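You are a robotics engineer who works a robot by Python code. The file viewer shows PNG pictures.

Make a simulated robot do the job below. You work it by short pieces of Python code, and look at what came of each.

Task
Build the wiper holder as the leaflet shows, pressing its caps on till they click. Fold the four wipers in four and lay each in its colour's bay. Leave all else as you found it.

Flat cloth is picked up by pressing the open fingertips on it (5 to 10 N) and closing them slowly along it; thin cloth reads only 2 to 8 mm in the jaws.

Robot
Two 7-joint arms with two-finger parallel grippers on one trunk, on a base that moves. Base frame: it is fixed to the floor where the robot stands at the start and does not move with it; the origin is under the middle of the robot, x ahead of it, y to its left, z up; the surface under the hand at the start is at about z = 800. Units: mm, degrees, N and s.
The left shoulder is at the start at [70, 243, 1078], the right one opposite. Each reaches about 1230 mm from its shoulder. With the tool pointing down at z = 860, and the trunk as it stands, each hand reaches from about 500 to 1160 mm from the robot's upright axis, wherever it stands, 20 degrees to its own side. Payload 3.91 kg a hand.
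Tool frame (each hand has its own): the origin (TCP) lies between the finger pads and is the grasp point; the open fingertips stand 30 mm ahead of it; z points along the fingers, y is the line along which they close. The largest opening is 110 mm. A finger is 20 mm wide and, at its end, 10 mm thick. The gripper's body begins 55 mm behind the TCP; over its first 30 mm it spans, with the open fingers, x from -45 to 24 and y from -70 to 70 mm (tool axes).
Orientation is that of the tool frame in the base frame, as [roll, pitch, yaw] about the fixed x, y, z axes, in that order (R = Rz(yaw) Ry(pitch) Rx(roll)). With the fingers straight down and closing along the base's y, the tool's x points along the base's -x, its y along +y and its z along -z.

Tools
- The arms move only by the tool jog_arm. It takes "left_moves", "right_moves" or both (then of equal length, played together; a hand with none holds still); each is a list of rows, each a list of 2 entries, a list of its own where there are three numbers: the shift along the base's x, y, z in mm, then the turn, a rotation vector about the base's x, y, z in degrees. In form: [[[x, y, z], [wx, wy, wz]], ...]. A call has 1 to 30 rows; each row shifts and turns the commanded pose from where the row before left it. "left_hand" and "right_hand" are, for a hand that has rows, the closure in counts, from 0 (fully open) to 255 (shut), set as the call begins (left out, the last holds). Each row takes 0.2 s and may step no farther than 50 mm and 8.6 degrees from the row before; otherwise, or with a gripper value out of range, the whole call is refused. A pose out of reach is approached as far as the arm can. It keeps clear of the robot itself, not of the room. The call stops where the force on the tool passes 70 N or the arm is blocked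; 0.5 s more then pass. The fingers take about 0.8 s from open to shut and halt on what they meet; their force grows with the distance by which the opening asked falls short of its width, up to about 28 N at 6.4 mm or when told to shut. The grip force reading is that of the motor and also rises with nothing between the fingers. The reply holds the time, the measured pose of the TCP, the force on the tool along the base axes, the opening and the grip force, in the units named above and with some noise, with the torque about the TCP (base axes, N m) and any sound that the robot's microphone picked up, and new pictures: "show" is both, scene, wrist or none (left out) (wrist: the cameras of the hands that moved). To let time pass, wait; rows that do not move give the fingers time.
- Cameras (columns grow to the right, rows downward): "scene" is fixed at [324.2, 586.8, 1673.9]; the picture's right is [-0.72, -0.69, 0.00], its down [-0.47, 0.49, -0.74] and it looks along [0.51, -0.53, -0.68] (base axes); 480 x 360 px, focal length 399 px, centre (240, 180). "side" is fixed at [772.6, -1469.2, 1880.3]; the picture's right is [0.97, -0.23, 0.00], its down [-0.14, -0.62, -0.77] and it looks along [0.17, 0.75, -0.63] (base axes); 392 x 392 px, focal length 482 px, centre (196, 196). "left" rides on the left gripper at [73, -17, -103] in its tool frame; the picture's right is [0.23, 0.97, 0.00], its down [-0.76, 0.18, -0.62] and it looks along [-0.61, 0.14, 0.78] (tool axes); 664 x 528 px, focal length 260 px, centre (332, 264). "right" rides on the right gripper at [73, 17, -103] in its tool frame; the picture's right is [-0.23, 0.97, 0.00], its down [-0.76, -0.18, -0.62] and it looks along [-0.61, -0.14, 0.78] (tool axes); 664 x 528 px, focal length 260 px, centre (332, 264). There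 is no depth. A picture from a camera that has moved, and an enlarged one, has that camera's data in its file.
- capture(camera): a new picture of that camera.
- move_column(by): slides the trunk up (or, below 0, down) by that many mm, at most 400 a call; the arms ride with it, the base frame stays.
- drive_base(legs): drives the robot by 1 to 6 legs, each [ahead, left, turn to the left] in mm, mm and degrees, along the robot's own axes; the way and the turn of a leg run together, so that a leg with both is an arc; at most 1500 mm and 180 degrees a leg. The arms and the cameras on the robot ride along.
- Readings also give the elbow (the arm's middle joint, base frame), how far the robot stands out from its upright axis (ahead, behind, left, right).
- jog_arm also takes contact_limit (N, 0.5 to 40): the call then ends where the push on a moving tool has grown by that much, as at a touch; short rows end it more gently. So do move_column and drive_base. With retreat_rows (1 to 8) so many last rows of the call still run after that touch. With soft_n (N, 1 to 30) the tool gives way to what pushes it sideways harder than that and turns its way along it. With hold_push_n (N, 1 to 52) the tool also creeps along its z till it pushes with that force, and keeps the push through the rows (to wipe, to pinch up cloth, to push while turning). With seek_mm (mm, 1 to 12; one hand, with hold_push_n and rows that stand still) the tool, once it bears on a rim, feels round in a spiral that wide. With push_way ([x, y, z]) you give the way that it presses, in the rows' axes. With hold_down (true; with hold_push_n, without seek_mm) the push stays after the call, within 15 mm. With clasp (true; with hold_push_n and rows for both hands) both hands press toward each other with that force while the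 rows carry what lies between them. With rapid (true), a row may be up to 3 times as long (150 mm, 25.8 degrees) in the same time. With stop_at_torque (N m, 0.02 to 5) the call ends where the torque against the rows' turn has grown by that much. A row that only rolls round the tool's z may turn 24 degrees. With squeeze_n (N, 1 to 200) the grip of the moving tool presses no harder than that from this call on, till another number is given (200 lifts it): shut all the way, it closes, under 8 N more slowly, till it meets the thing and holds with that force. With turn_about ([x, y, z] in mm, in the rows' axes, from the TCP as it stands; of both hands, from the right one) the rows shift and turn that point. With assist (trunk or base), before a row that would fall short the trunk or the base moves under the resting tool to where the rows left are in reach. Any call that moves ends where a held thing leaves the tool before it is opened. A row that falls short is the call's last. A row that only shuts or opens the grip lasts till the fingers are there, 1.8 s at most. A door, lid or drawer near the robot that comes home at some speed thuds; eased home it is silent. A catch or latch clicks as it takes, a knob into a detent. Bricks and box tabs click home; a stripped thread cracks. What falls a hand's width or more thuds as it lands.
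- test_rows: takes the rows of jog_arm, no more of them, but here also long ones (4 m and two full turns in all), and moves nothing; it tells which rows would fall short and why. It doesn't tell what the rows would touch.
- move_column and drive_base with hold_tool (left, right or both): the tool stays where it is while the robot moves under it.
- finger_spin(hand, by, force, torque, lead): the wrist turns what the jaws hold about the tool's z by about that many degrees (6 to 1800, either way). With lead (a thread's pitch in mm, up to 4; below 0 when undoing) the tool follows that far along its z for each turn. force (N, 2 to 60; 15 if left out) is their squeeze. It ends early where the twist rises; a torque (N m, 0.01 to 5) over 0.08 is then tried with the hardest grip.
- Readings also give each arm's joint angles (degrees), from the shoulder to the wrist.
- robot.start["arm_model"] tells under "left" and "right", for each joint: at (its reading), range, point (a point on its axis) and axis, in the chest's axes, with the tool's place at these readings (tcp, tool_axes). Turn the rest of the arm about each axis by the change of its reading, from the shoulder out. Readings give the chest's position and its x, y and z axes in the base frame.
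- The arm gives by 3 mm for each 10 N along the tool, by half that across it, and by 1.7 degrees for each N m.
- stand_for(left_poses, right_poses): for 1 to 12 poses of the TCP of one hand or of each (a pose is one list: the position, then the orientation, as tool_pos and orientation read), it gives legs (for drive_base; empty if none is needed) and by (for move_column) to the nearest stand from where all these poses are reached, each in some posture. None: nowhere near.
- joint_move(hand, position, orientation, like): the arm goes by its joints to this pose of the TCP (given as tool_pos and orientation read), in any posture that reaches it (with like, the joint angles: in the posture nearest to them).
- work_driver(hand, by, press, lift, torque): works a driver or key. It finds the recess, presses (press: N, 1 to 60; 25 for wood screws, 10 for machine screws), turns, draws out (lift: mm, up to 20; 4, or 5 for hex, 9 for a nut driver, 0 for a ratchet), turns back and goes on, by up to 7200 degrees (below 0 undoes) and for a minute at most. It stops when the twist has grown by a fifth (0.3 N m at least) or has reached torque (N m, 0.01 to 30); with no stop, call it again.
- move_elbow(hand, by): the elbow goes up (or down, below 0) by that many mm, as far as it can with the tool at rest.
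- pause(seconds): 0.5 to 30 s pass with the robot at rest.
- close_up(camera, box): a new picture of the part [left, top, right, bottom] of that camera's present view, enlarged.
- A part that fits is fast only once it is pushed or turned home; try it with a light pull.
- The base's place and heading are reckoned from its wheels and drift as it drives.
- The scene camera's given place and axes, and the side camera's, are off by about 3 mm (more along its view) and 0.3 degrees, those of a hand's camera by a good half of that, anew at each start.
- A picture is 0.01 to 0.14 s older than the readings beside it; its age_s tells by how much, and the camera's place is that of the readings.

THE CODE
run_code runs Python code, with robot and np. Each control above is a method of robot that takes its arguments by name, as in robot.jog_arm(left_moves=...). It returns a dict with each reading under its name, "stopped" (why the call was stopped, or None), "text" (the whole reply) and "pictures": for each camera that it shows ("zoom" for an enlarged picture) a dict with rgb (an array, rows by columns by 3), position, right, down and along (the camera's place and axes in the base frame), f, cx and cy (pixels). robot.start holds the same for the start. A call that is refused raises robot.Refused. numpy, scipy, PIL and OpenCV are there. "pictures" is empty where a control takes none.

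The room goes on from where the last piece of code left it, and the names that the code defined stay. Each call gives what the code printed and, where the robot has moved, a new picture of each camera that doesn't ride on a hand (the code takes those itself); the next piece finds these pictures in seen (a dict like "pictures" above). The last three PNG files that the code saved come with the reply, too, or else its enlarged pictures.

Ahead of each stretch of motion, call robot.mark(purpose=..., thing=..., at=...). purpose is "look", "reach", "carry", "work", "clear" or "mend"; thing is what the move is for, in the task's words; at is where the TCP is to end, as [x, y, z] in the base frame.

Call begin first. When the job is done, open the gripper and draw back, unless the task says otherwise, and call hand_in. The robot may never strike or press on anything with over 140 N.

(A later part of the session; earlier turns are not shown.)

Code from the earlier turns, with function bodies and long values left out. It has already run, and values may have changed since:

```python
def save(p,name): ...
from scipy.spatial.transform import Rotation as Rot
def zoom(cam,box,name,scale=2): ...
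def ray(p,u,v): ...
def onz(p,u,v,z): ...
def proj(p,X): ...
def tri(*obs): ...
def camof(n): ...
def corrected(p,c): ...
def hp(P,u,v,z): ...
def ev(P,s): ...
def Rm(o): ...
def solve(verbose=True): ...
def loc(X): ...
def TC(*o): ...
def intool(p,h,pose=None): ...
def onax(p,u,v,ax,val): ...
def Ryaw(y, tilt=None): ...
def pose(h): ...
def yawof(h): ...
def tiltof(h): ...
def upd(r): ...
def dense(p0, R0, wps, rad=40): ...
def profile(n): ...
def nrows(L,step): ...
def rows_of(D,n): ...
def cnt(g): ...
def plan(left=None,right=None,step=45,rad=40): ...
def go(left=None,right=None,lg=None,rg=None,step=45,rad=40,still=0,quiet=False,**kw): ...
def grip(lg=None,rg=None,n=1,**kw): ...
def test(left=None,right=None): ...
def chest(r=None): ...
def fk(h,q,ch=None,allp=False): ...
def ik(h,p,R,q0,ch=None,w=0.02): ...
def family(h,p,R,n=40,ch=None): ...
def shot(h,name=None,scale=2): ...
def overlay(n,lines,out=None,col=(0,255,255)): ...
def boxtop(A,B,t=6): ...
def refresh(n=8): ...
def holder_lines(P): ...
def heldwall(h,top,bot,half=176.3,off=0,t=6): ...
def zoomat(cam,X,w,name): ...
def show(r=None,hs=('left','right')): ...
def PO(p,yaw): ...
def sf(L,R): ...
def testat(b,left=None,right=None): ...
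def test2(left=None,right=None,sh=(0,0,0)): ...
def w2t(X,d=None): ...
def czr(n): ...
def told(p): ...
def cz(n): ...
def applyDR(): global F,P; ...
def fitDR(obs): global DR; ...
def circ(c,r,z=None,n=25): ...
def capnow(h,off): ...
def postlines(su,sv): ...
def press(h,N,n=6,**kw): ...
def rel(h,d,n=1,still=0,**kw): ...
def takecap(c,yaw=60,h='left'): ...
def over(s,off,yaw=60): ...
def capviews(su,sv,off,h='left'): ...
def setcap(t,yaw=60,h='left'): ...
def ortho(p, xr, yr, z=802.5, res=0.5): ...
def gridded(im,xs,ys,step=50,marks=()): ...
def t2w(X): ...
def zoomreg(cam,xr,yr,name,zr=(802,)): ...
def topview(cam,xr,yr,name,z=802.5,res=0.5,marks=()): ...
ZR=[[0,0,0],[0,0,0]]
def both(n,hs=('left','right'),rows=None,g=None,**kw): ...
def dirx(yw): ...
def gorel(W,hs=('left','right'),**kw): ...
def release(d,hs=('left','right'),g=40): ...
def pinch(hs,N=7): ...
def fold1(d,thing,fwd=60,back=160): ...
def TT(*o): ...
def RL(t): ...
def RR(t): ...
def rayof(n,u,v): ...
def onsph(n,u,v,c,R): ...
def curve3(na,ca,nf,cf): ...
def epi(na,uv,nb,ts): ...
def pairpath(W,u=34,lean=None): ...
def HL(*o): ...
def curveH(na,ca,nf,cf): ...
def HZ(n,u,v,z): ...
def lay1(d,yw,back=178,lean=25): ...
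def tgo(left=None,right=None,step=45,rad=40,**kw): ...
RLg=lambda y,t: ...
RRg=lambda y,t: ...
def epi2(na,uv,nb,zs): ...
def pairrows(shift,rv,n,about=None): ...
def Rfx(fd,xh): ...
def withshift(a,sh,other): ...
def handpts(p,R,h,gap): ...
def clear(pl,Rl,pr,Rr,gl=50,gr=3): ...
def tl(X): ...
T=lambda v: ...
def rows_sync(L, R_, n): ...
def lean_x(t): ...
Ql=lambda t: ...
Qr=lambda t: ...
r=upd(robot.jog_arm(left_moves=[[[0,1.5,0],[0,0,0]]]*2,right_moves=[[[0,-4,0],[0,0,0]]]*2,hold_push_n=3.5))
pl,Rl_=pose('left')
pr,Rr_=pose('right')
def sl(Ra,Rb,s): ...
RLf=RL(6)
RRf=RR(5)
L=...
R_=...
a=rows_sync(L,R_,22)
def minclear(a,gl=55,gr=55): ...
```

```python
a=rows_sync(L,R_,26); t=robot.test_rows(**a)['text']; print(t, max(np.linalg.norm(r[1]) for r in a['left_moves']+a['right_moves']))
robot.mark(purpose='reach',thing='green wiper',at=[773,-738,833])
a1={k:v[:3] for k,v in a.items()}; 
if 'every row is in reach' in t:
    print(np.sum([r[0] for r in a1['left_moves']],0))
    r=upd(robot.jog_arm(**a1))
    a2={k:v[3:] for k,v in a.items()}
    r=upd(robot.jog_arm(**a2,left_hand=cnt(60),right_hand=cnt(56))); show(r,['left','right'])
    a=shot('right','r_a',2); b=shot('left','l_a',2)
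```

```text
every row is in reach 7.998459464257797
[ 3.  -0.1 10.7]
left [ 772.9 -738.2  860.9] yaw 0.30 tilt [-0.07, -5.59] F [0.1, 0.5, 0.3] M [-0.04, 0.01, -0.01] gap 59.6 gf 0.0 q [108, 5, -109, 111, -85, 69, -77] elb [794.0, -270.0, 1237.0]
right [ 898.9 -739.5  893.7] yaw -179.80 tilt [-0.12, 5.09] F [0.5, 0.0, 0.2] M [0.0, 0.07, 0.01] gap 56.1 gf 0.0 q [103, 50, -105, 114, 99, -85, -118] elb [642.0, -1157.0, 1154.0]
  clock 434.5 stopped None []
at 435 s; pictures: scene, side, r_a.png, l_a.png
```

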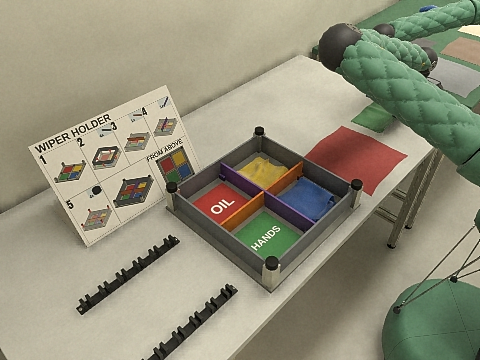

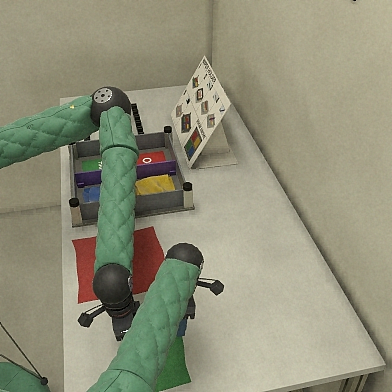

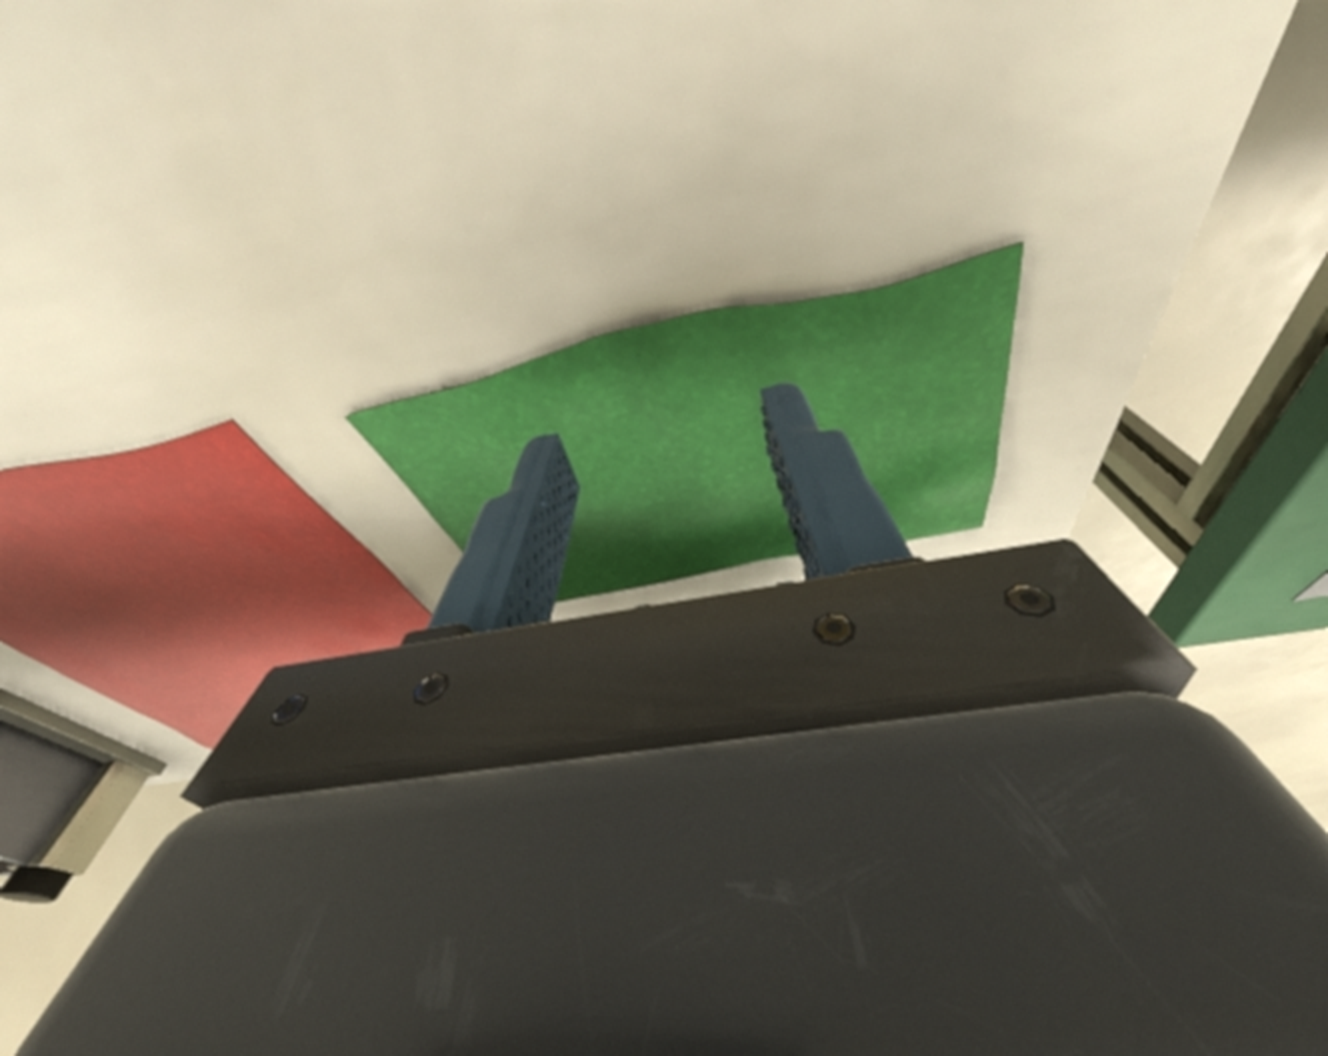

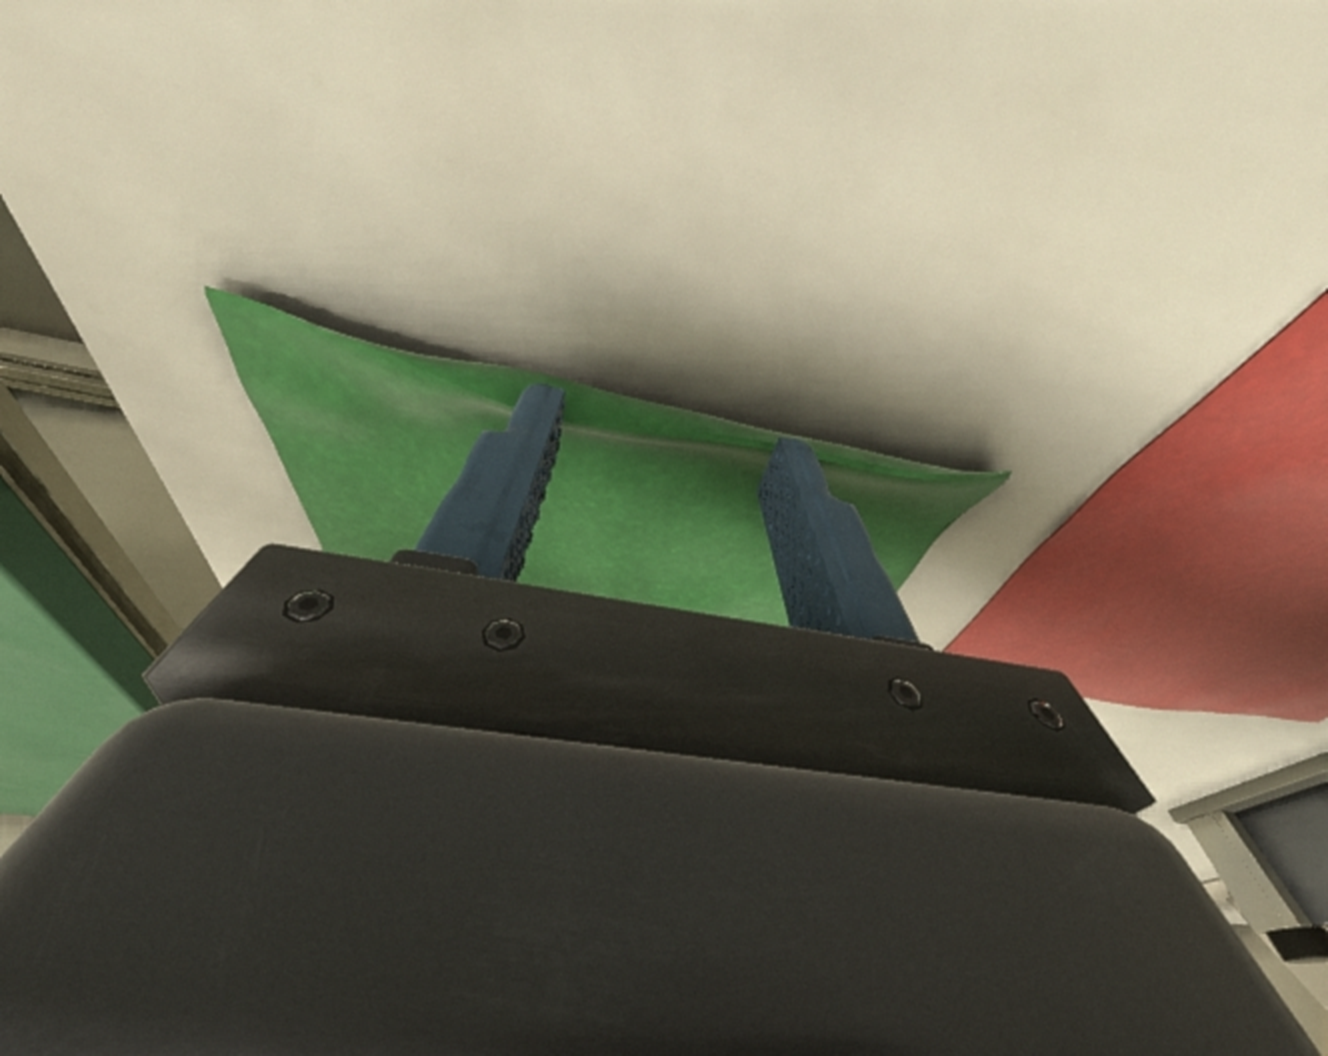

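```python
print('crease-',TC(('l_a',205,287),('r_a',984,526)))
print('free+',onz(cz('r_a'),346,417,804).round(1),'free-',onz(cz('r_a'),1023,242,804).round(1))
tcp=np.zeros(3)
c=curve3('l_a',[(480,364),(560,378),(660,403),(760,428)],'r_a',[(984,526),(915,538),(800,555),(700,574),(556,602),(450,620)])
for z in(806,812,818): print(z,onz(cz('l_a'),1011,472,z).round(1))
z=zoom('scene',[340,85,410,145],'zs',2); z['cam']='scene'
for u,v in[(600,337),(680,316),(760,303)]: print('free',onz(cz('r_a'),u,v,806).round())
```

```text
crease- (array([ 772.6, -874.2,  807.8]), [1.1, 1.1])
free+ [ 897.9 -611.2  804. ] free- [ 903.3 -865.8  804. ]
[ 776. -797.  810.] [0.1, 0.1]
[ 775. -773.  809.] [0.2, 0.2]
[ 775. -741.  810.] [0.1, 0.1]
[ 775. -707.  812.] [0.2, 0.2]
806 [ 774.  -612.8  806. ]
812 [ 770.7 -618.5  812. ]
818 [ 767.3 -624.2  818. ]
free [ 906. -721.  806.]
free [ 907. -751.  806.]
free [ 905. -779.  806.]
at 435 s; pictures: zs.png
```

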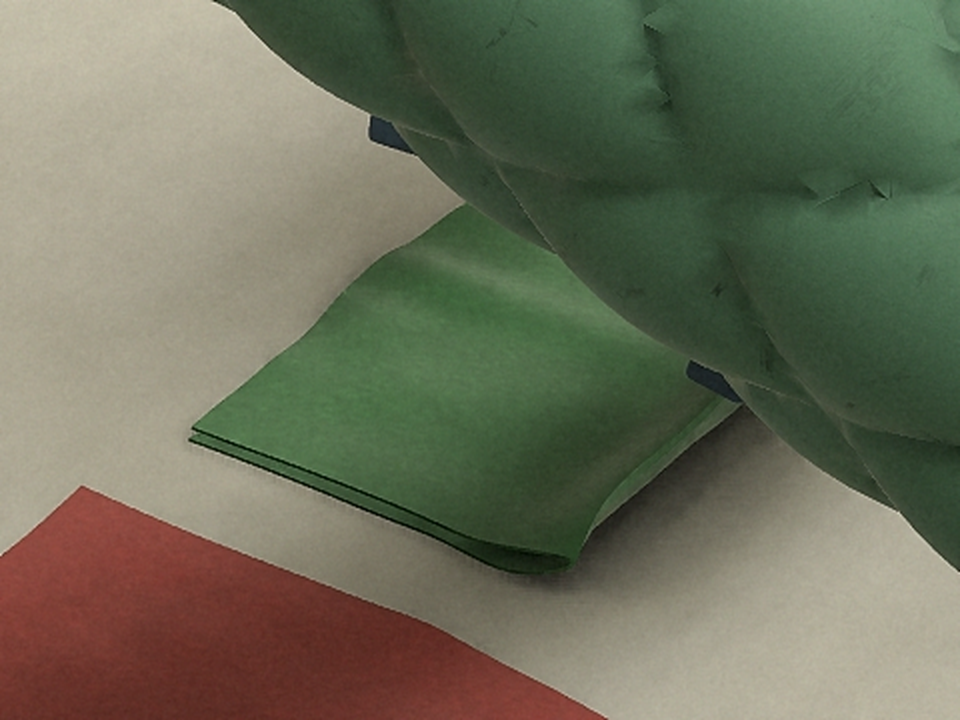

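```python
robot.mark(purpose='work',thing='green wiper',at=[776,-744,832])
r=tgo(left=[(np.array([776,-743.5,846.]),None,4),(np.array([776,-743.5,838.]),None)],step=14)
ok=pinch(('left',),7.5); print(ok)
a=shot('right','r_a',2); b=shot('left','l_a',2)
```

```text
left [ 775.9 -743.1  841.8] yaw 0.20 tilt [0.22, -5.79] F [0.4, -0.3, 7.7] M [0.24, 0.02, -0.01] gap 59.6 gf 0.0 q [107, 4, -110, 110, -86, 68, -77] elb [796.0, -280.0, 1229.0]
  clock 435.5 stopped None []
left [ 776.6 -743.3  831.6] yaw 0.30 tilt [-0.07, -5.59] F [-0.4, 0.7, 4.6] M [0.1, 0.01, 0.01] gap 59.6 gf 0.0 q [106, 3, -111, 109, -87, 67, -76] elb [798.0, -281.0, 1222.0]
  clock 436.9 stopped None ['left_mean force: [0.24, 0.28, 0.88]', 'right_mean force: [0.48, 0.3, 0.16]']
left [ 776.8 -743.5  831.6] yaw 0.30 tilt [-0.17, -5.79] F [-0.8, 0.0, 7.2] M [-0.1, 0.1, 0.01] gap 3.8 gf 23.7 q [106, 3, -111, 109, -87, 67, -76] elb [798.0, -281.0, 1221.0]
  clock 439.8 stopped None ['left_mean force: [0.59, -0.43, 7.37]', 'right_mean force: [0.37, 0.3, 0.16]']
True
at 440 s; pictures: scene, side, r_a.png, l_a.png
```

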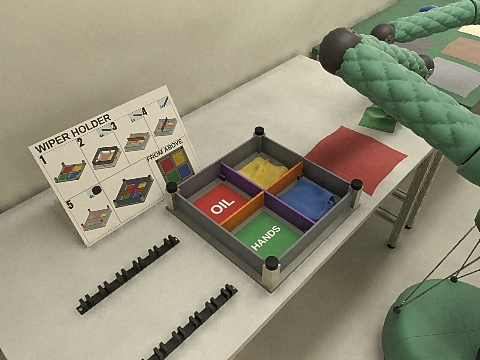

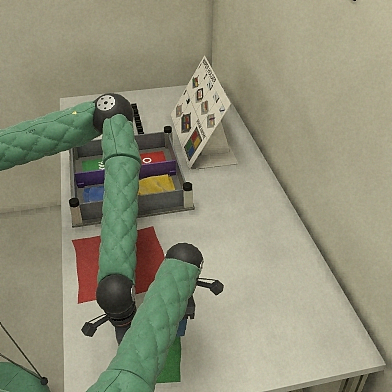

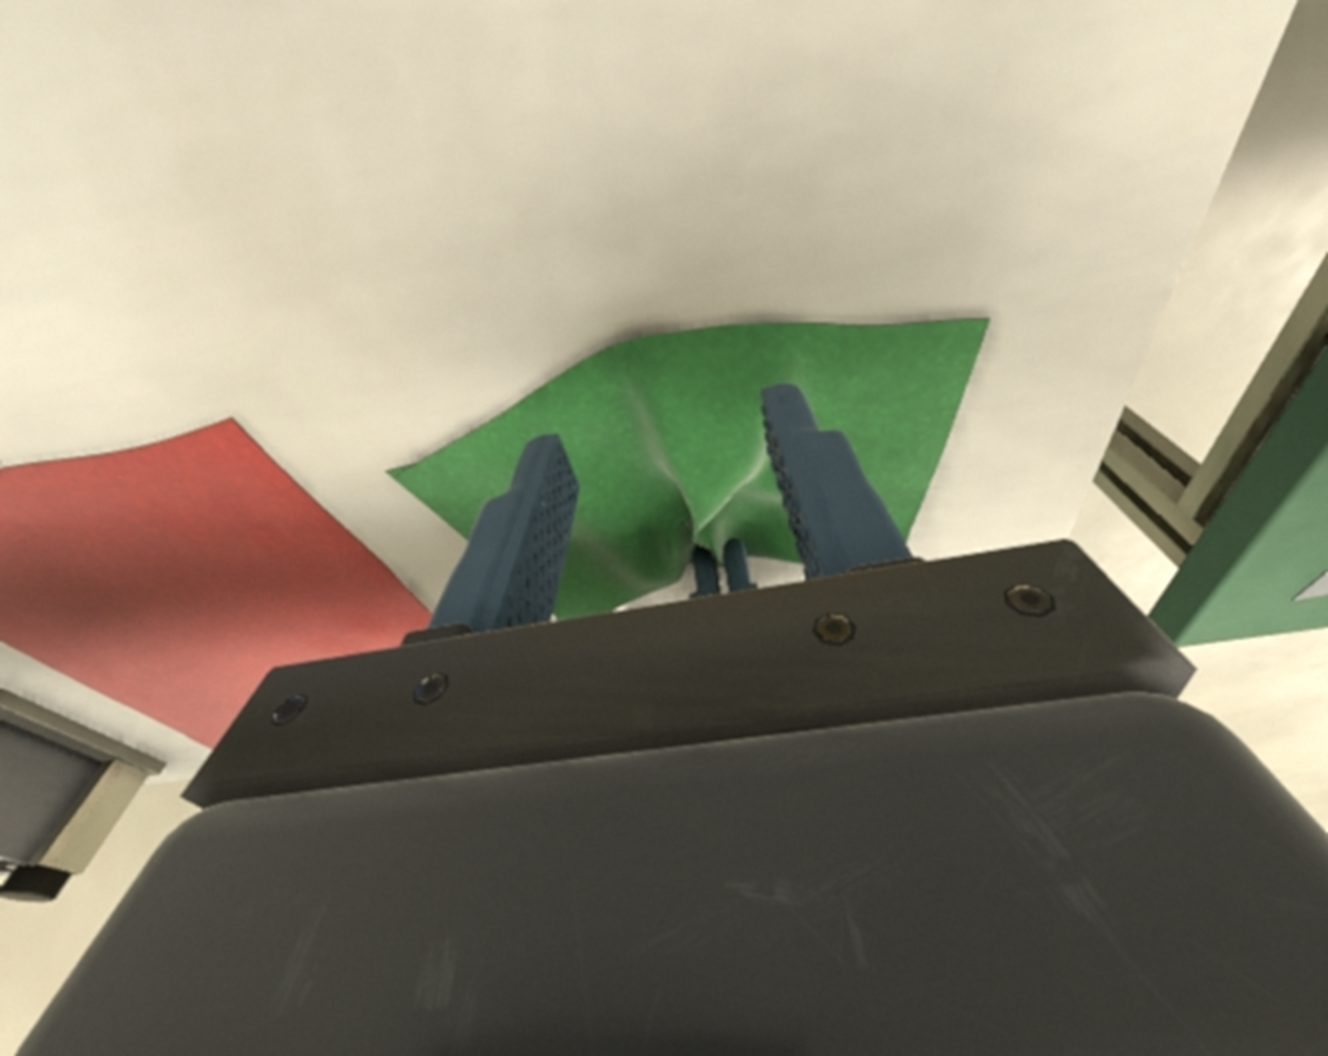

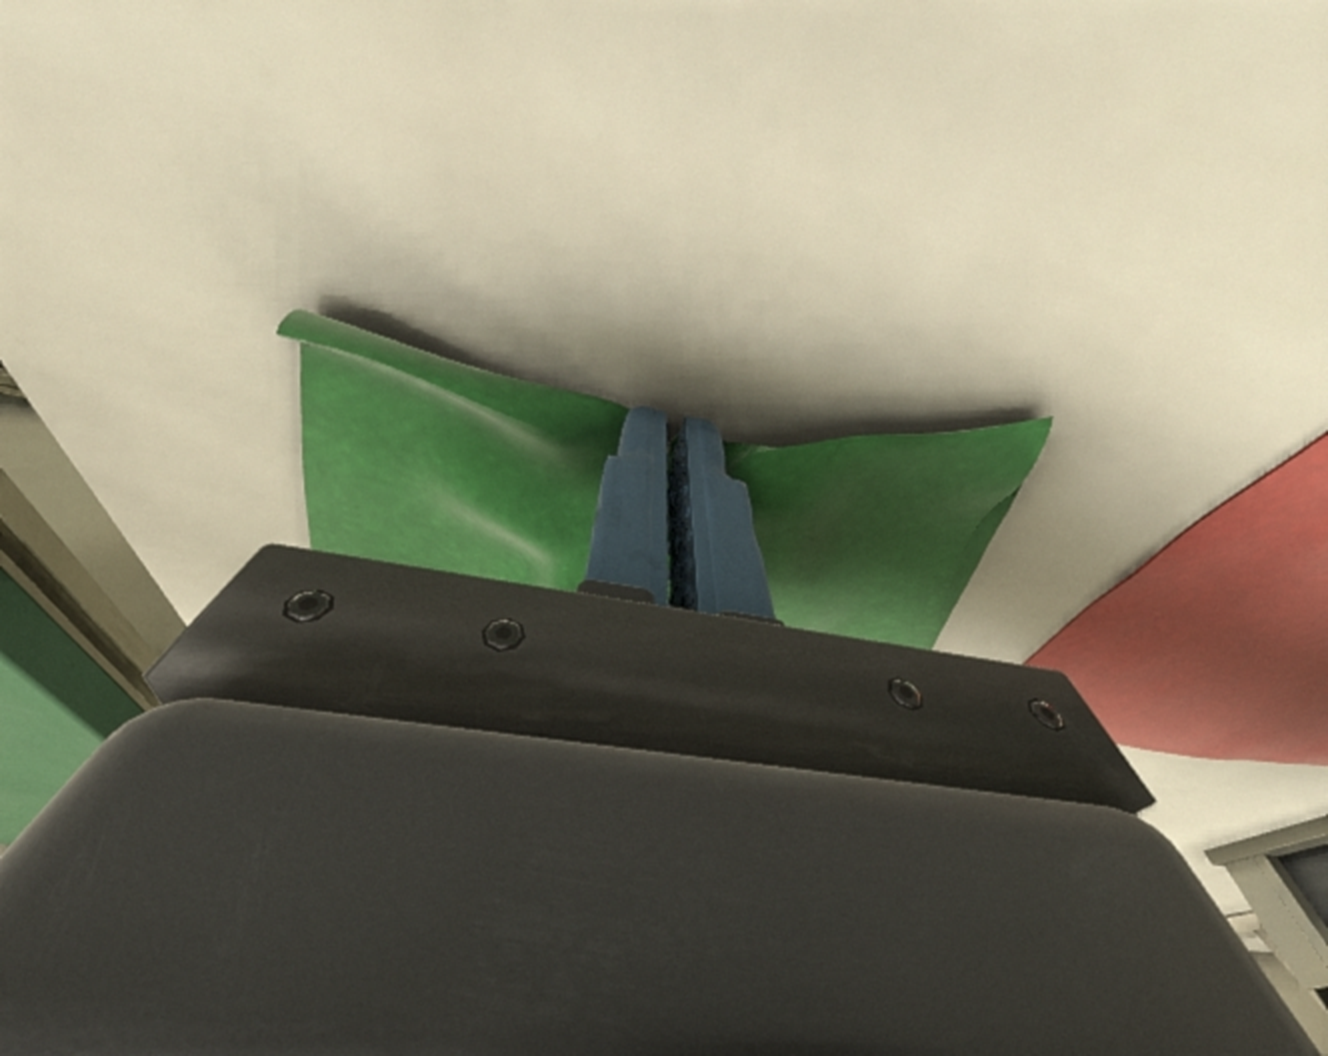

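```python
z=zoom('scene',[345,90,410,140],'zs',2); z['cam']='scene'
z=zoom('right',[240,130,440,310],'zr',2); z['cam']='right'
z=zoom('side',[140,320,210,392],'zd',2); z['cam']='side'
```

```text
at 440 s; pictures: zs.png, zr.png, zd.png
```

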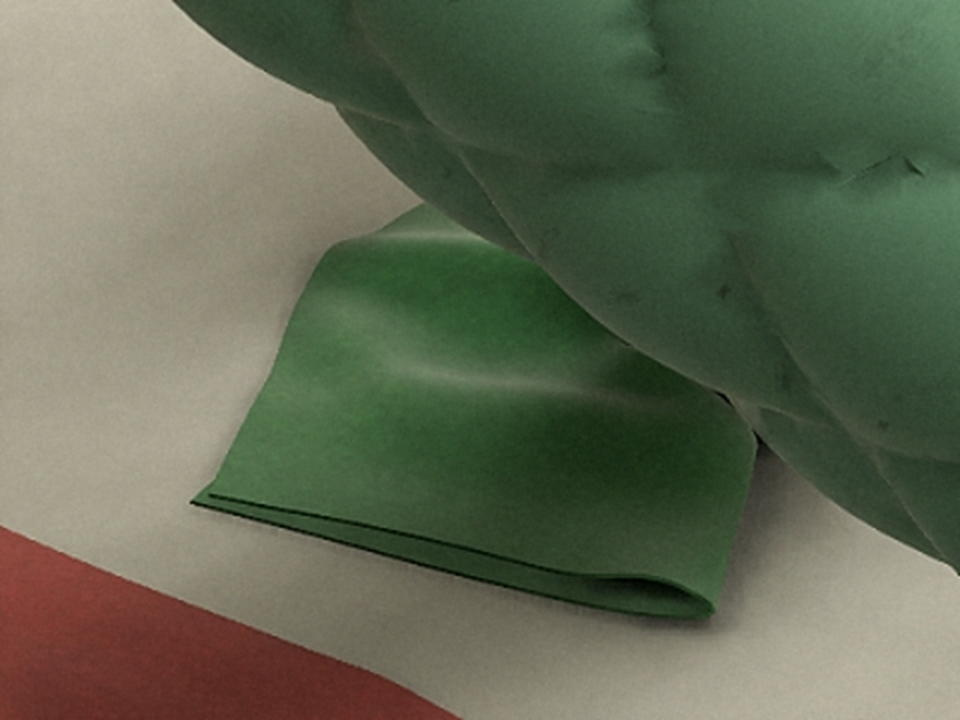

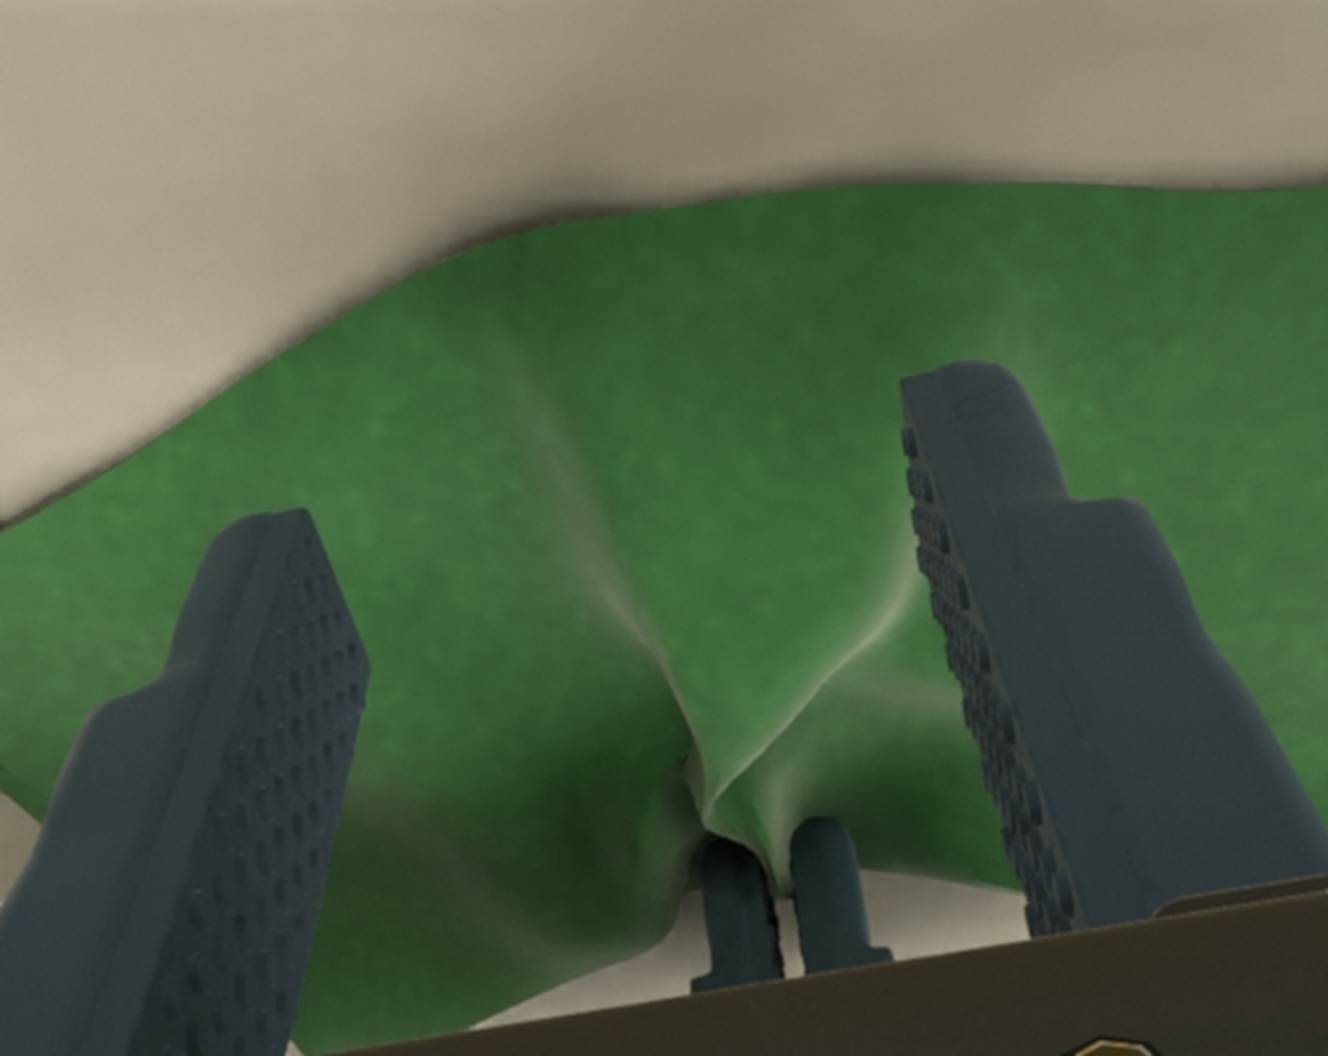

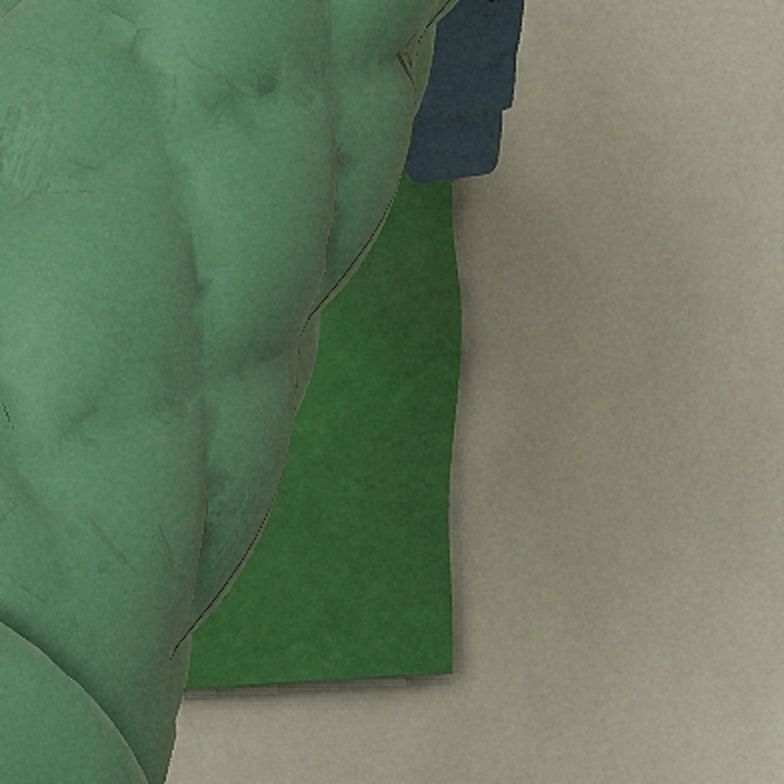

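```python
for u,v in[(620,341),(690,328),(760,322),(388,471),(990,319)]: print(onz(cz('r_a'),u,v,806).round())
pl,Rl_=pose('left')
robot.mark(purpose='work',thing='green wiper',at=[772,-743,868])
L=[(pl+[-5,0,36],RL(10))]; R_=[(np.array([888,-740,878.]),RR(5))]
a=plan(L,R_,12); print(minclear(a,4,60))
r=tgo(L,R_,step=12,rg=60,still=1)
a=shot('right','r_a',2); b=shot('left','l_a',2)
z=zoom('scene',[345,90,410,140],'zs',2); z['cam']='scene'
```

```text
[ 903. -728.  806.]
[ 901. -753.  806.]
[ 898. -778.  806.]
[ 870. -613.  806.]
[ 879. -859.  806.]
[48, 46, 44, 43, 42]
left [ 771.6 -743.3  864.9] yaw 0.40 tilt [0.37, -9.95] F [0.2, 0.1, 0.0] M [0.0, 0.03, 0.01] gap 4.1 gf 17.5 q [110, 3, -110, 112, -88, 69, -73] elb [789.0, -283.0, 1252.0]
right [ 888.7 -739.7  877.6] yaw -179.80 tilt [-0.02, 5.09] F [0.7, 0.3, -0.2] M [-0.04, 0.09, 0.01] gap 60.1 gf 0.1 q [102, 51, -105, 115, 98, -84, -117] elb [640.0, -1161.0, 1146.0]
  clock 441.3 stopped None []
at 441 s; pictures: scene, side, r_a.png, l_a.png, zs.png
```

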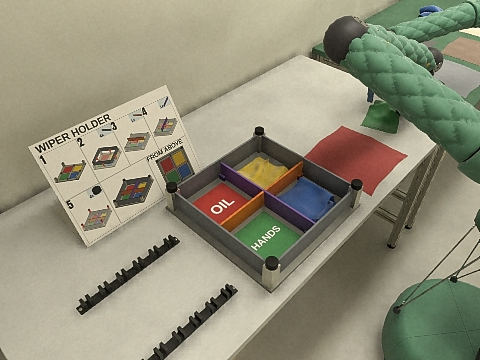

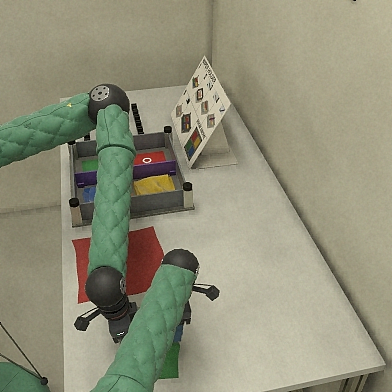

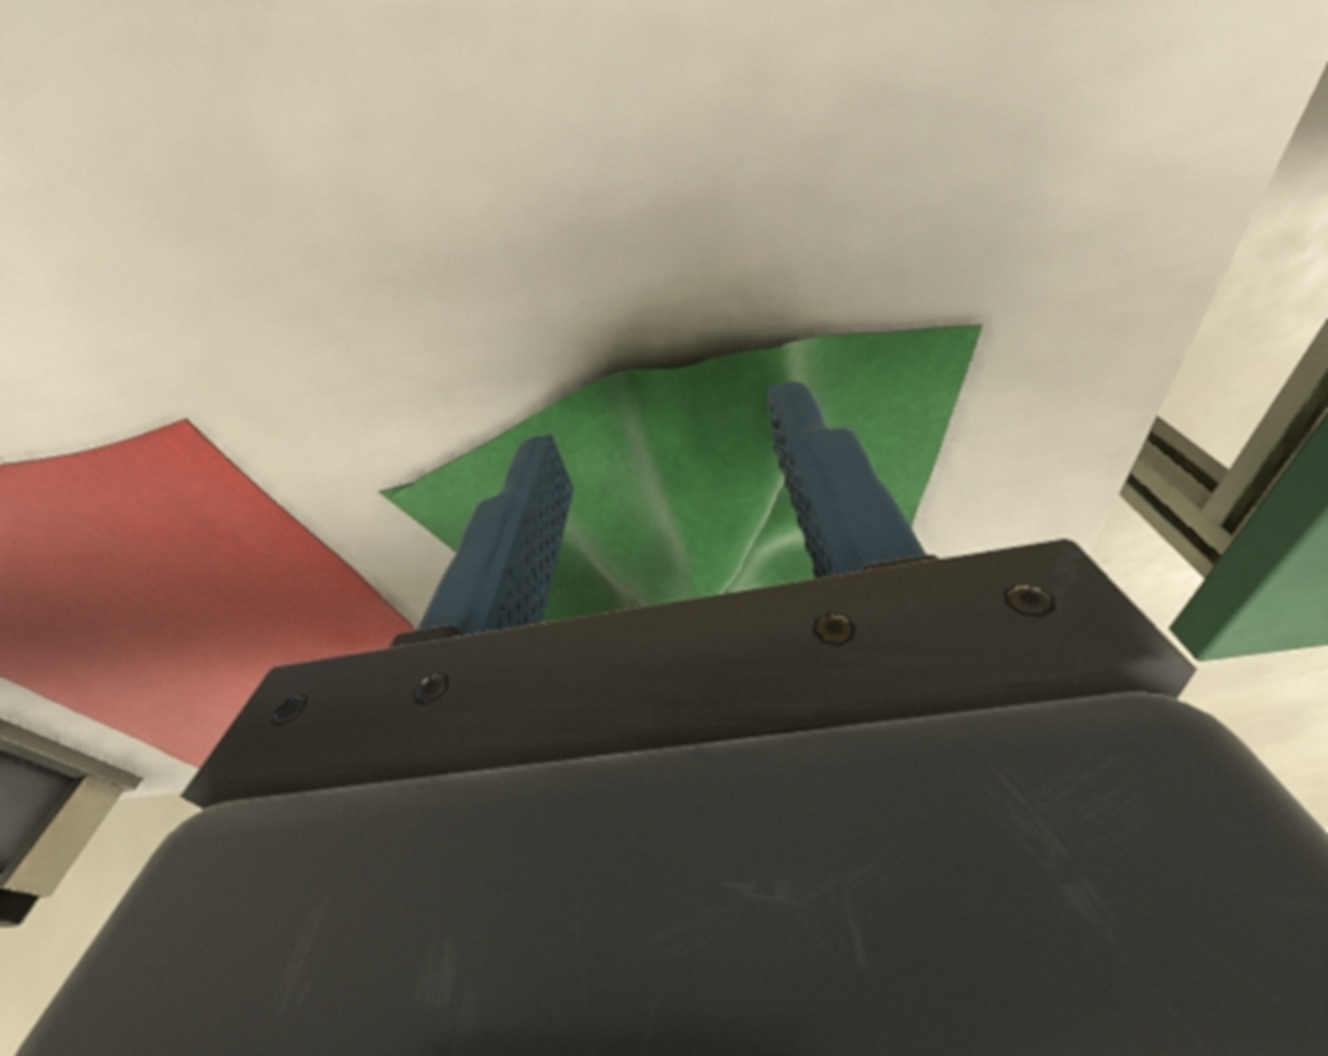

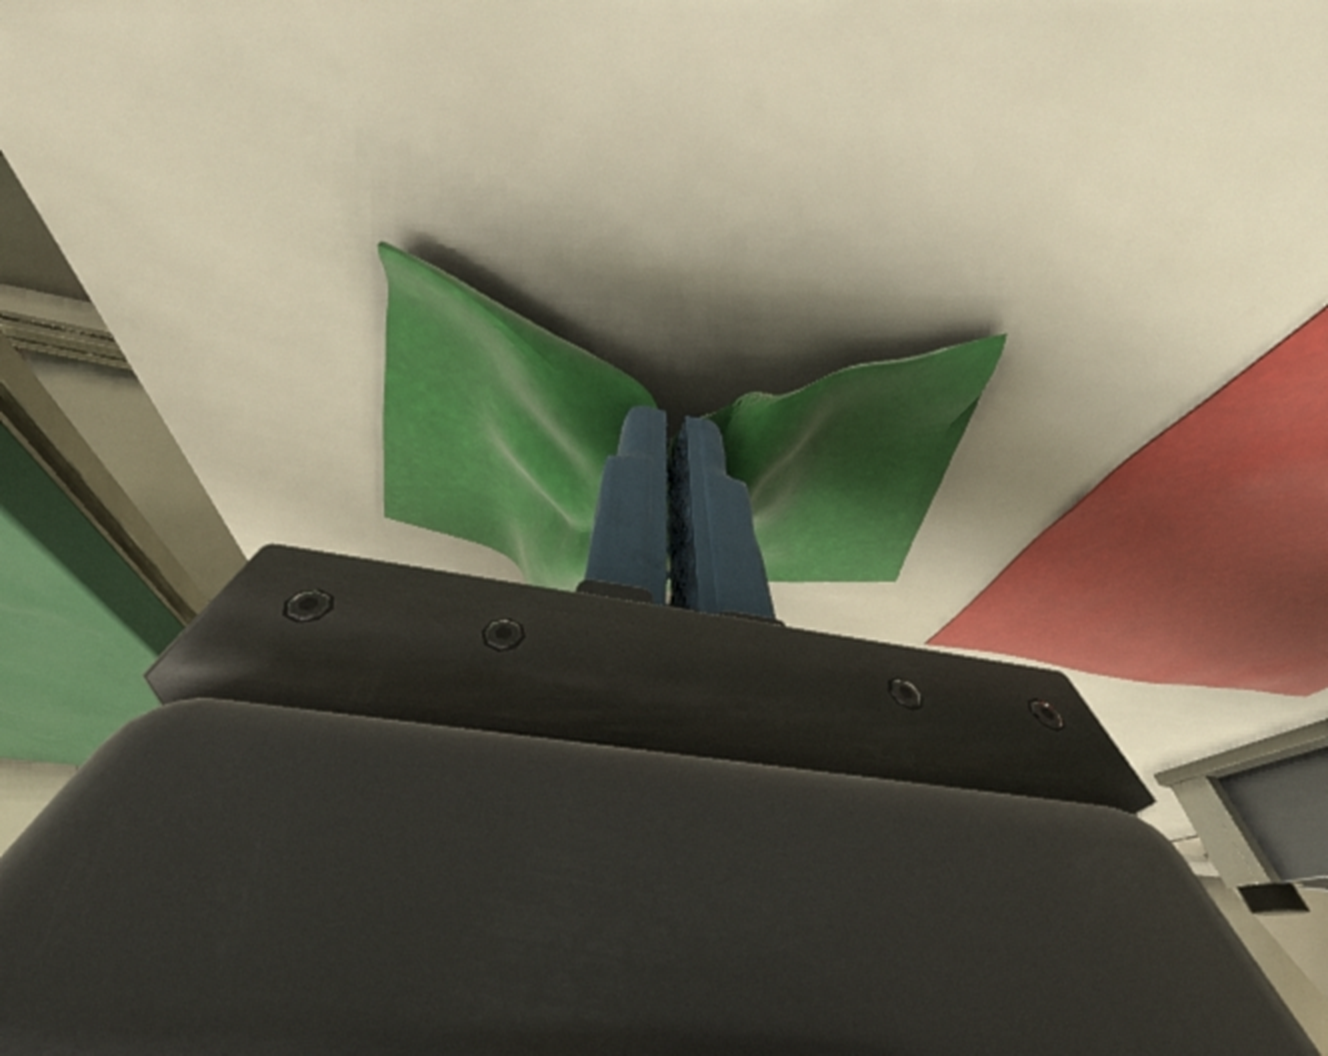

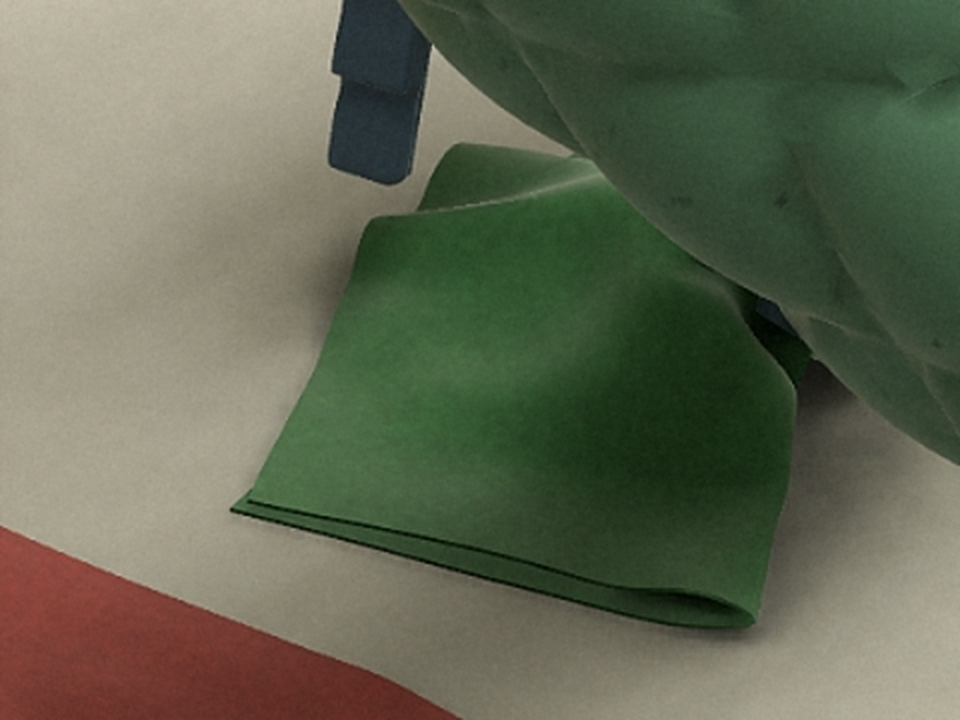

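```python
print('lobe1',TC(('r_a',622,372),('zs',372,220))); print('lobe2',TC(('r_a',795,342),('zs',458,145)), TC(('r_a',795,342),('l_a',520,565)))
print('bot+',TC(('r_a',380,491),('zs',230,511)),'top+',TC(('r_a',397,490),('zs',247,501)))
print('top-',TC(('r_a',982,324),('l_a',385,517)))
c=curve3('r_a',[(440,470),(500,438),(560,400),(600,378)],'zs',[(247,501),(285,425),(320,360),(350,280),(365,228),(372,220)])
print('valley',TC(('r_a',690,366),('zs',420,208)))
```

```text
lobe1 (array([ 893.5, -730.5,  817.6]), [0.7, 0.7])
lobe2 (array([ 894.2, -783.4,  818.5]), [2.8, 2.8]) (array([ 886.3, -787.6,  807.9]), [0.6, 0.6])
bot+ (array([ 858.2, -611.3,  799.6]), [0.7, 0.7]) top+ (array([ 857.2, -618.4,  799.6]), [1.0, 1.0])
top- (array([ 875.4, -849.1,  802.6]), [0.7, 0.7])
[ 865. -646.  806.] [0.0, 0.0]
[ 874. -676.  806.] [0.0, 0.0]
[ 884. -704.  806.] [0.0, 0.0]
[ 890. -721.  810.] [0.0, 0.0]
valley (array([ 889.3, -751.7,  813.7]), [0.1, 0.1])
at 441 s; pictures: none, as the robot has not moved
```

```python
robot.mark(purpose='work',thing='green wiper',at=[870,-737,832])
R_=[(np.array([872,-737,856.]),RR(4),8),(np.array([870,-737,839.]),RR(4))]
print(clear(*pose('left'),R_[-1][0]-[0,0,7],RR(4),4,60))
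r=tgo(right=R_,step=14)
ok=pinch(('right',),8.5); print(ok)
a=shot('right','r_a',2); b=shot('left','l_a',2)
z=zoom('scene',[345,90,410,140],'zs',2); z['cam']='scene'
```

```text
26.087485237514517
right [ 869.9 -737.2  839.5] yaw -179.80 tilt [0.09, 3.8] F [0.5, 0.0, 0.1] M [-0.01, 0.07, 0.01] gap 60.1 gf 0.1 q [100, 52, -107, 118, 94, -80, -115] elb [637.0, -1165.0, 1131.0]
  clock 442.7 stopped None []
right [ 869.4 -737.   832.4] yaw -179.80 tilt [-0.11, 3.7] F [-0.7, 0.6, 7.4] M [-0.13, 0.08, 0.0] gap 60.1 gf 0.1 q [99, 51, -107, 118, 93, -80, -115] elb [639.0, -1165.0, 1127.0]
  clock 443.9 stopped None ['left_mean force: [0.47, 0.32, 0.13]', 'right_mean force: [0.59, 0.49, 8.45]']
right [ 869.2 -736.9  832.4] yaw -179.50 tilt [0.07, 3.4] F [2.3, 0.3, 9.4] M [-0.11, 0.01, 0.02] gap 4.2 gf 17.4 q [99, 52, -107, 118, 93, -80, -115] elb [638.0, -1166.0, 1126.0]
  clock 446.9 stopped None ['left_mean force: [0.4, 0.44, 0.27]', 'right_mean force: [1.11, 0.91, 8.72]']
True
at 447 s; pictures: scene, side, r_a.png, l_a.png, zs.png
```

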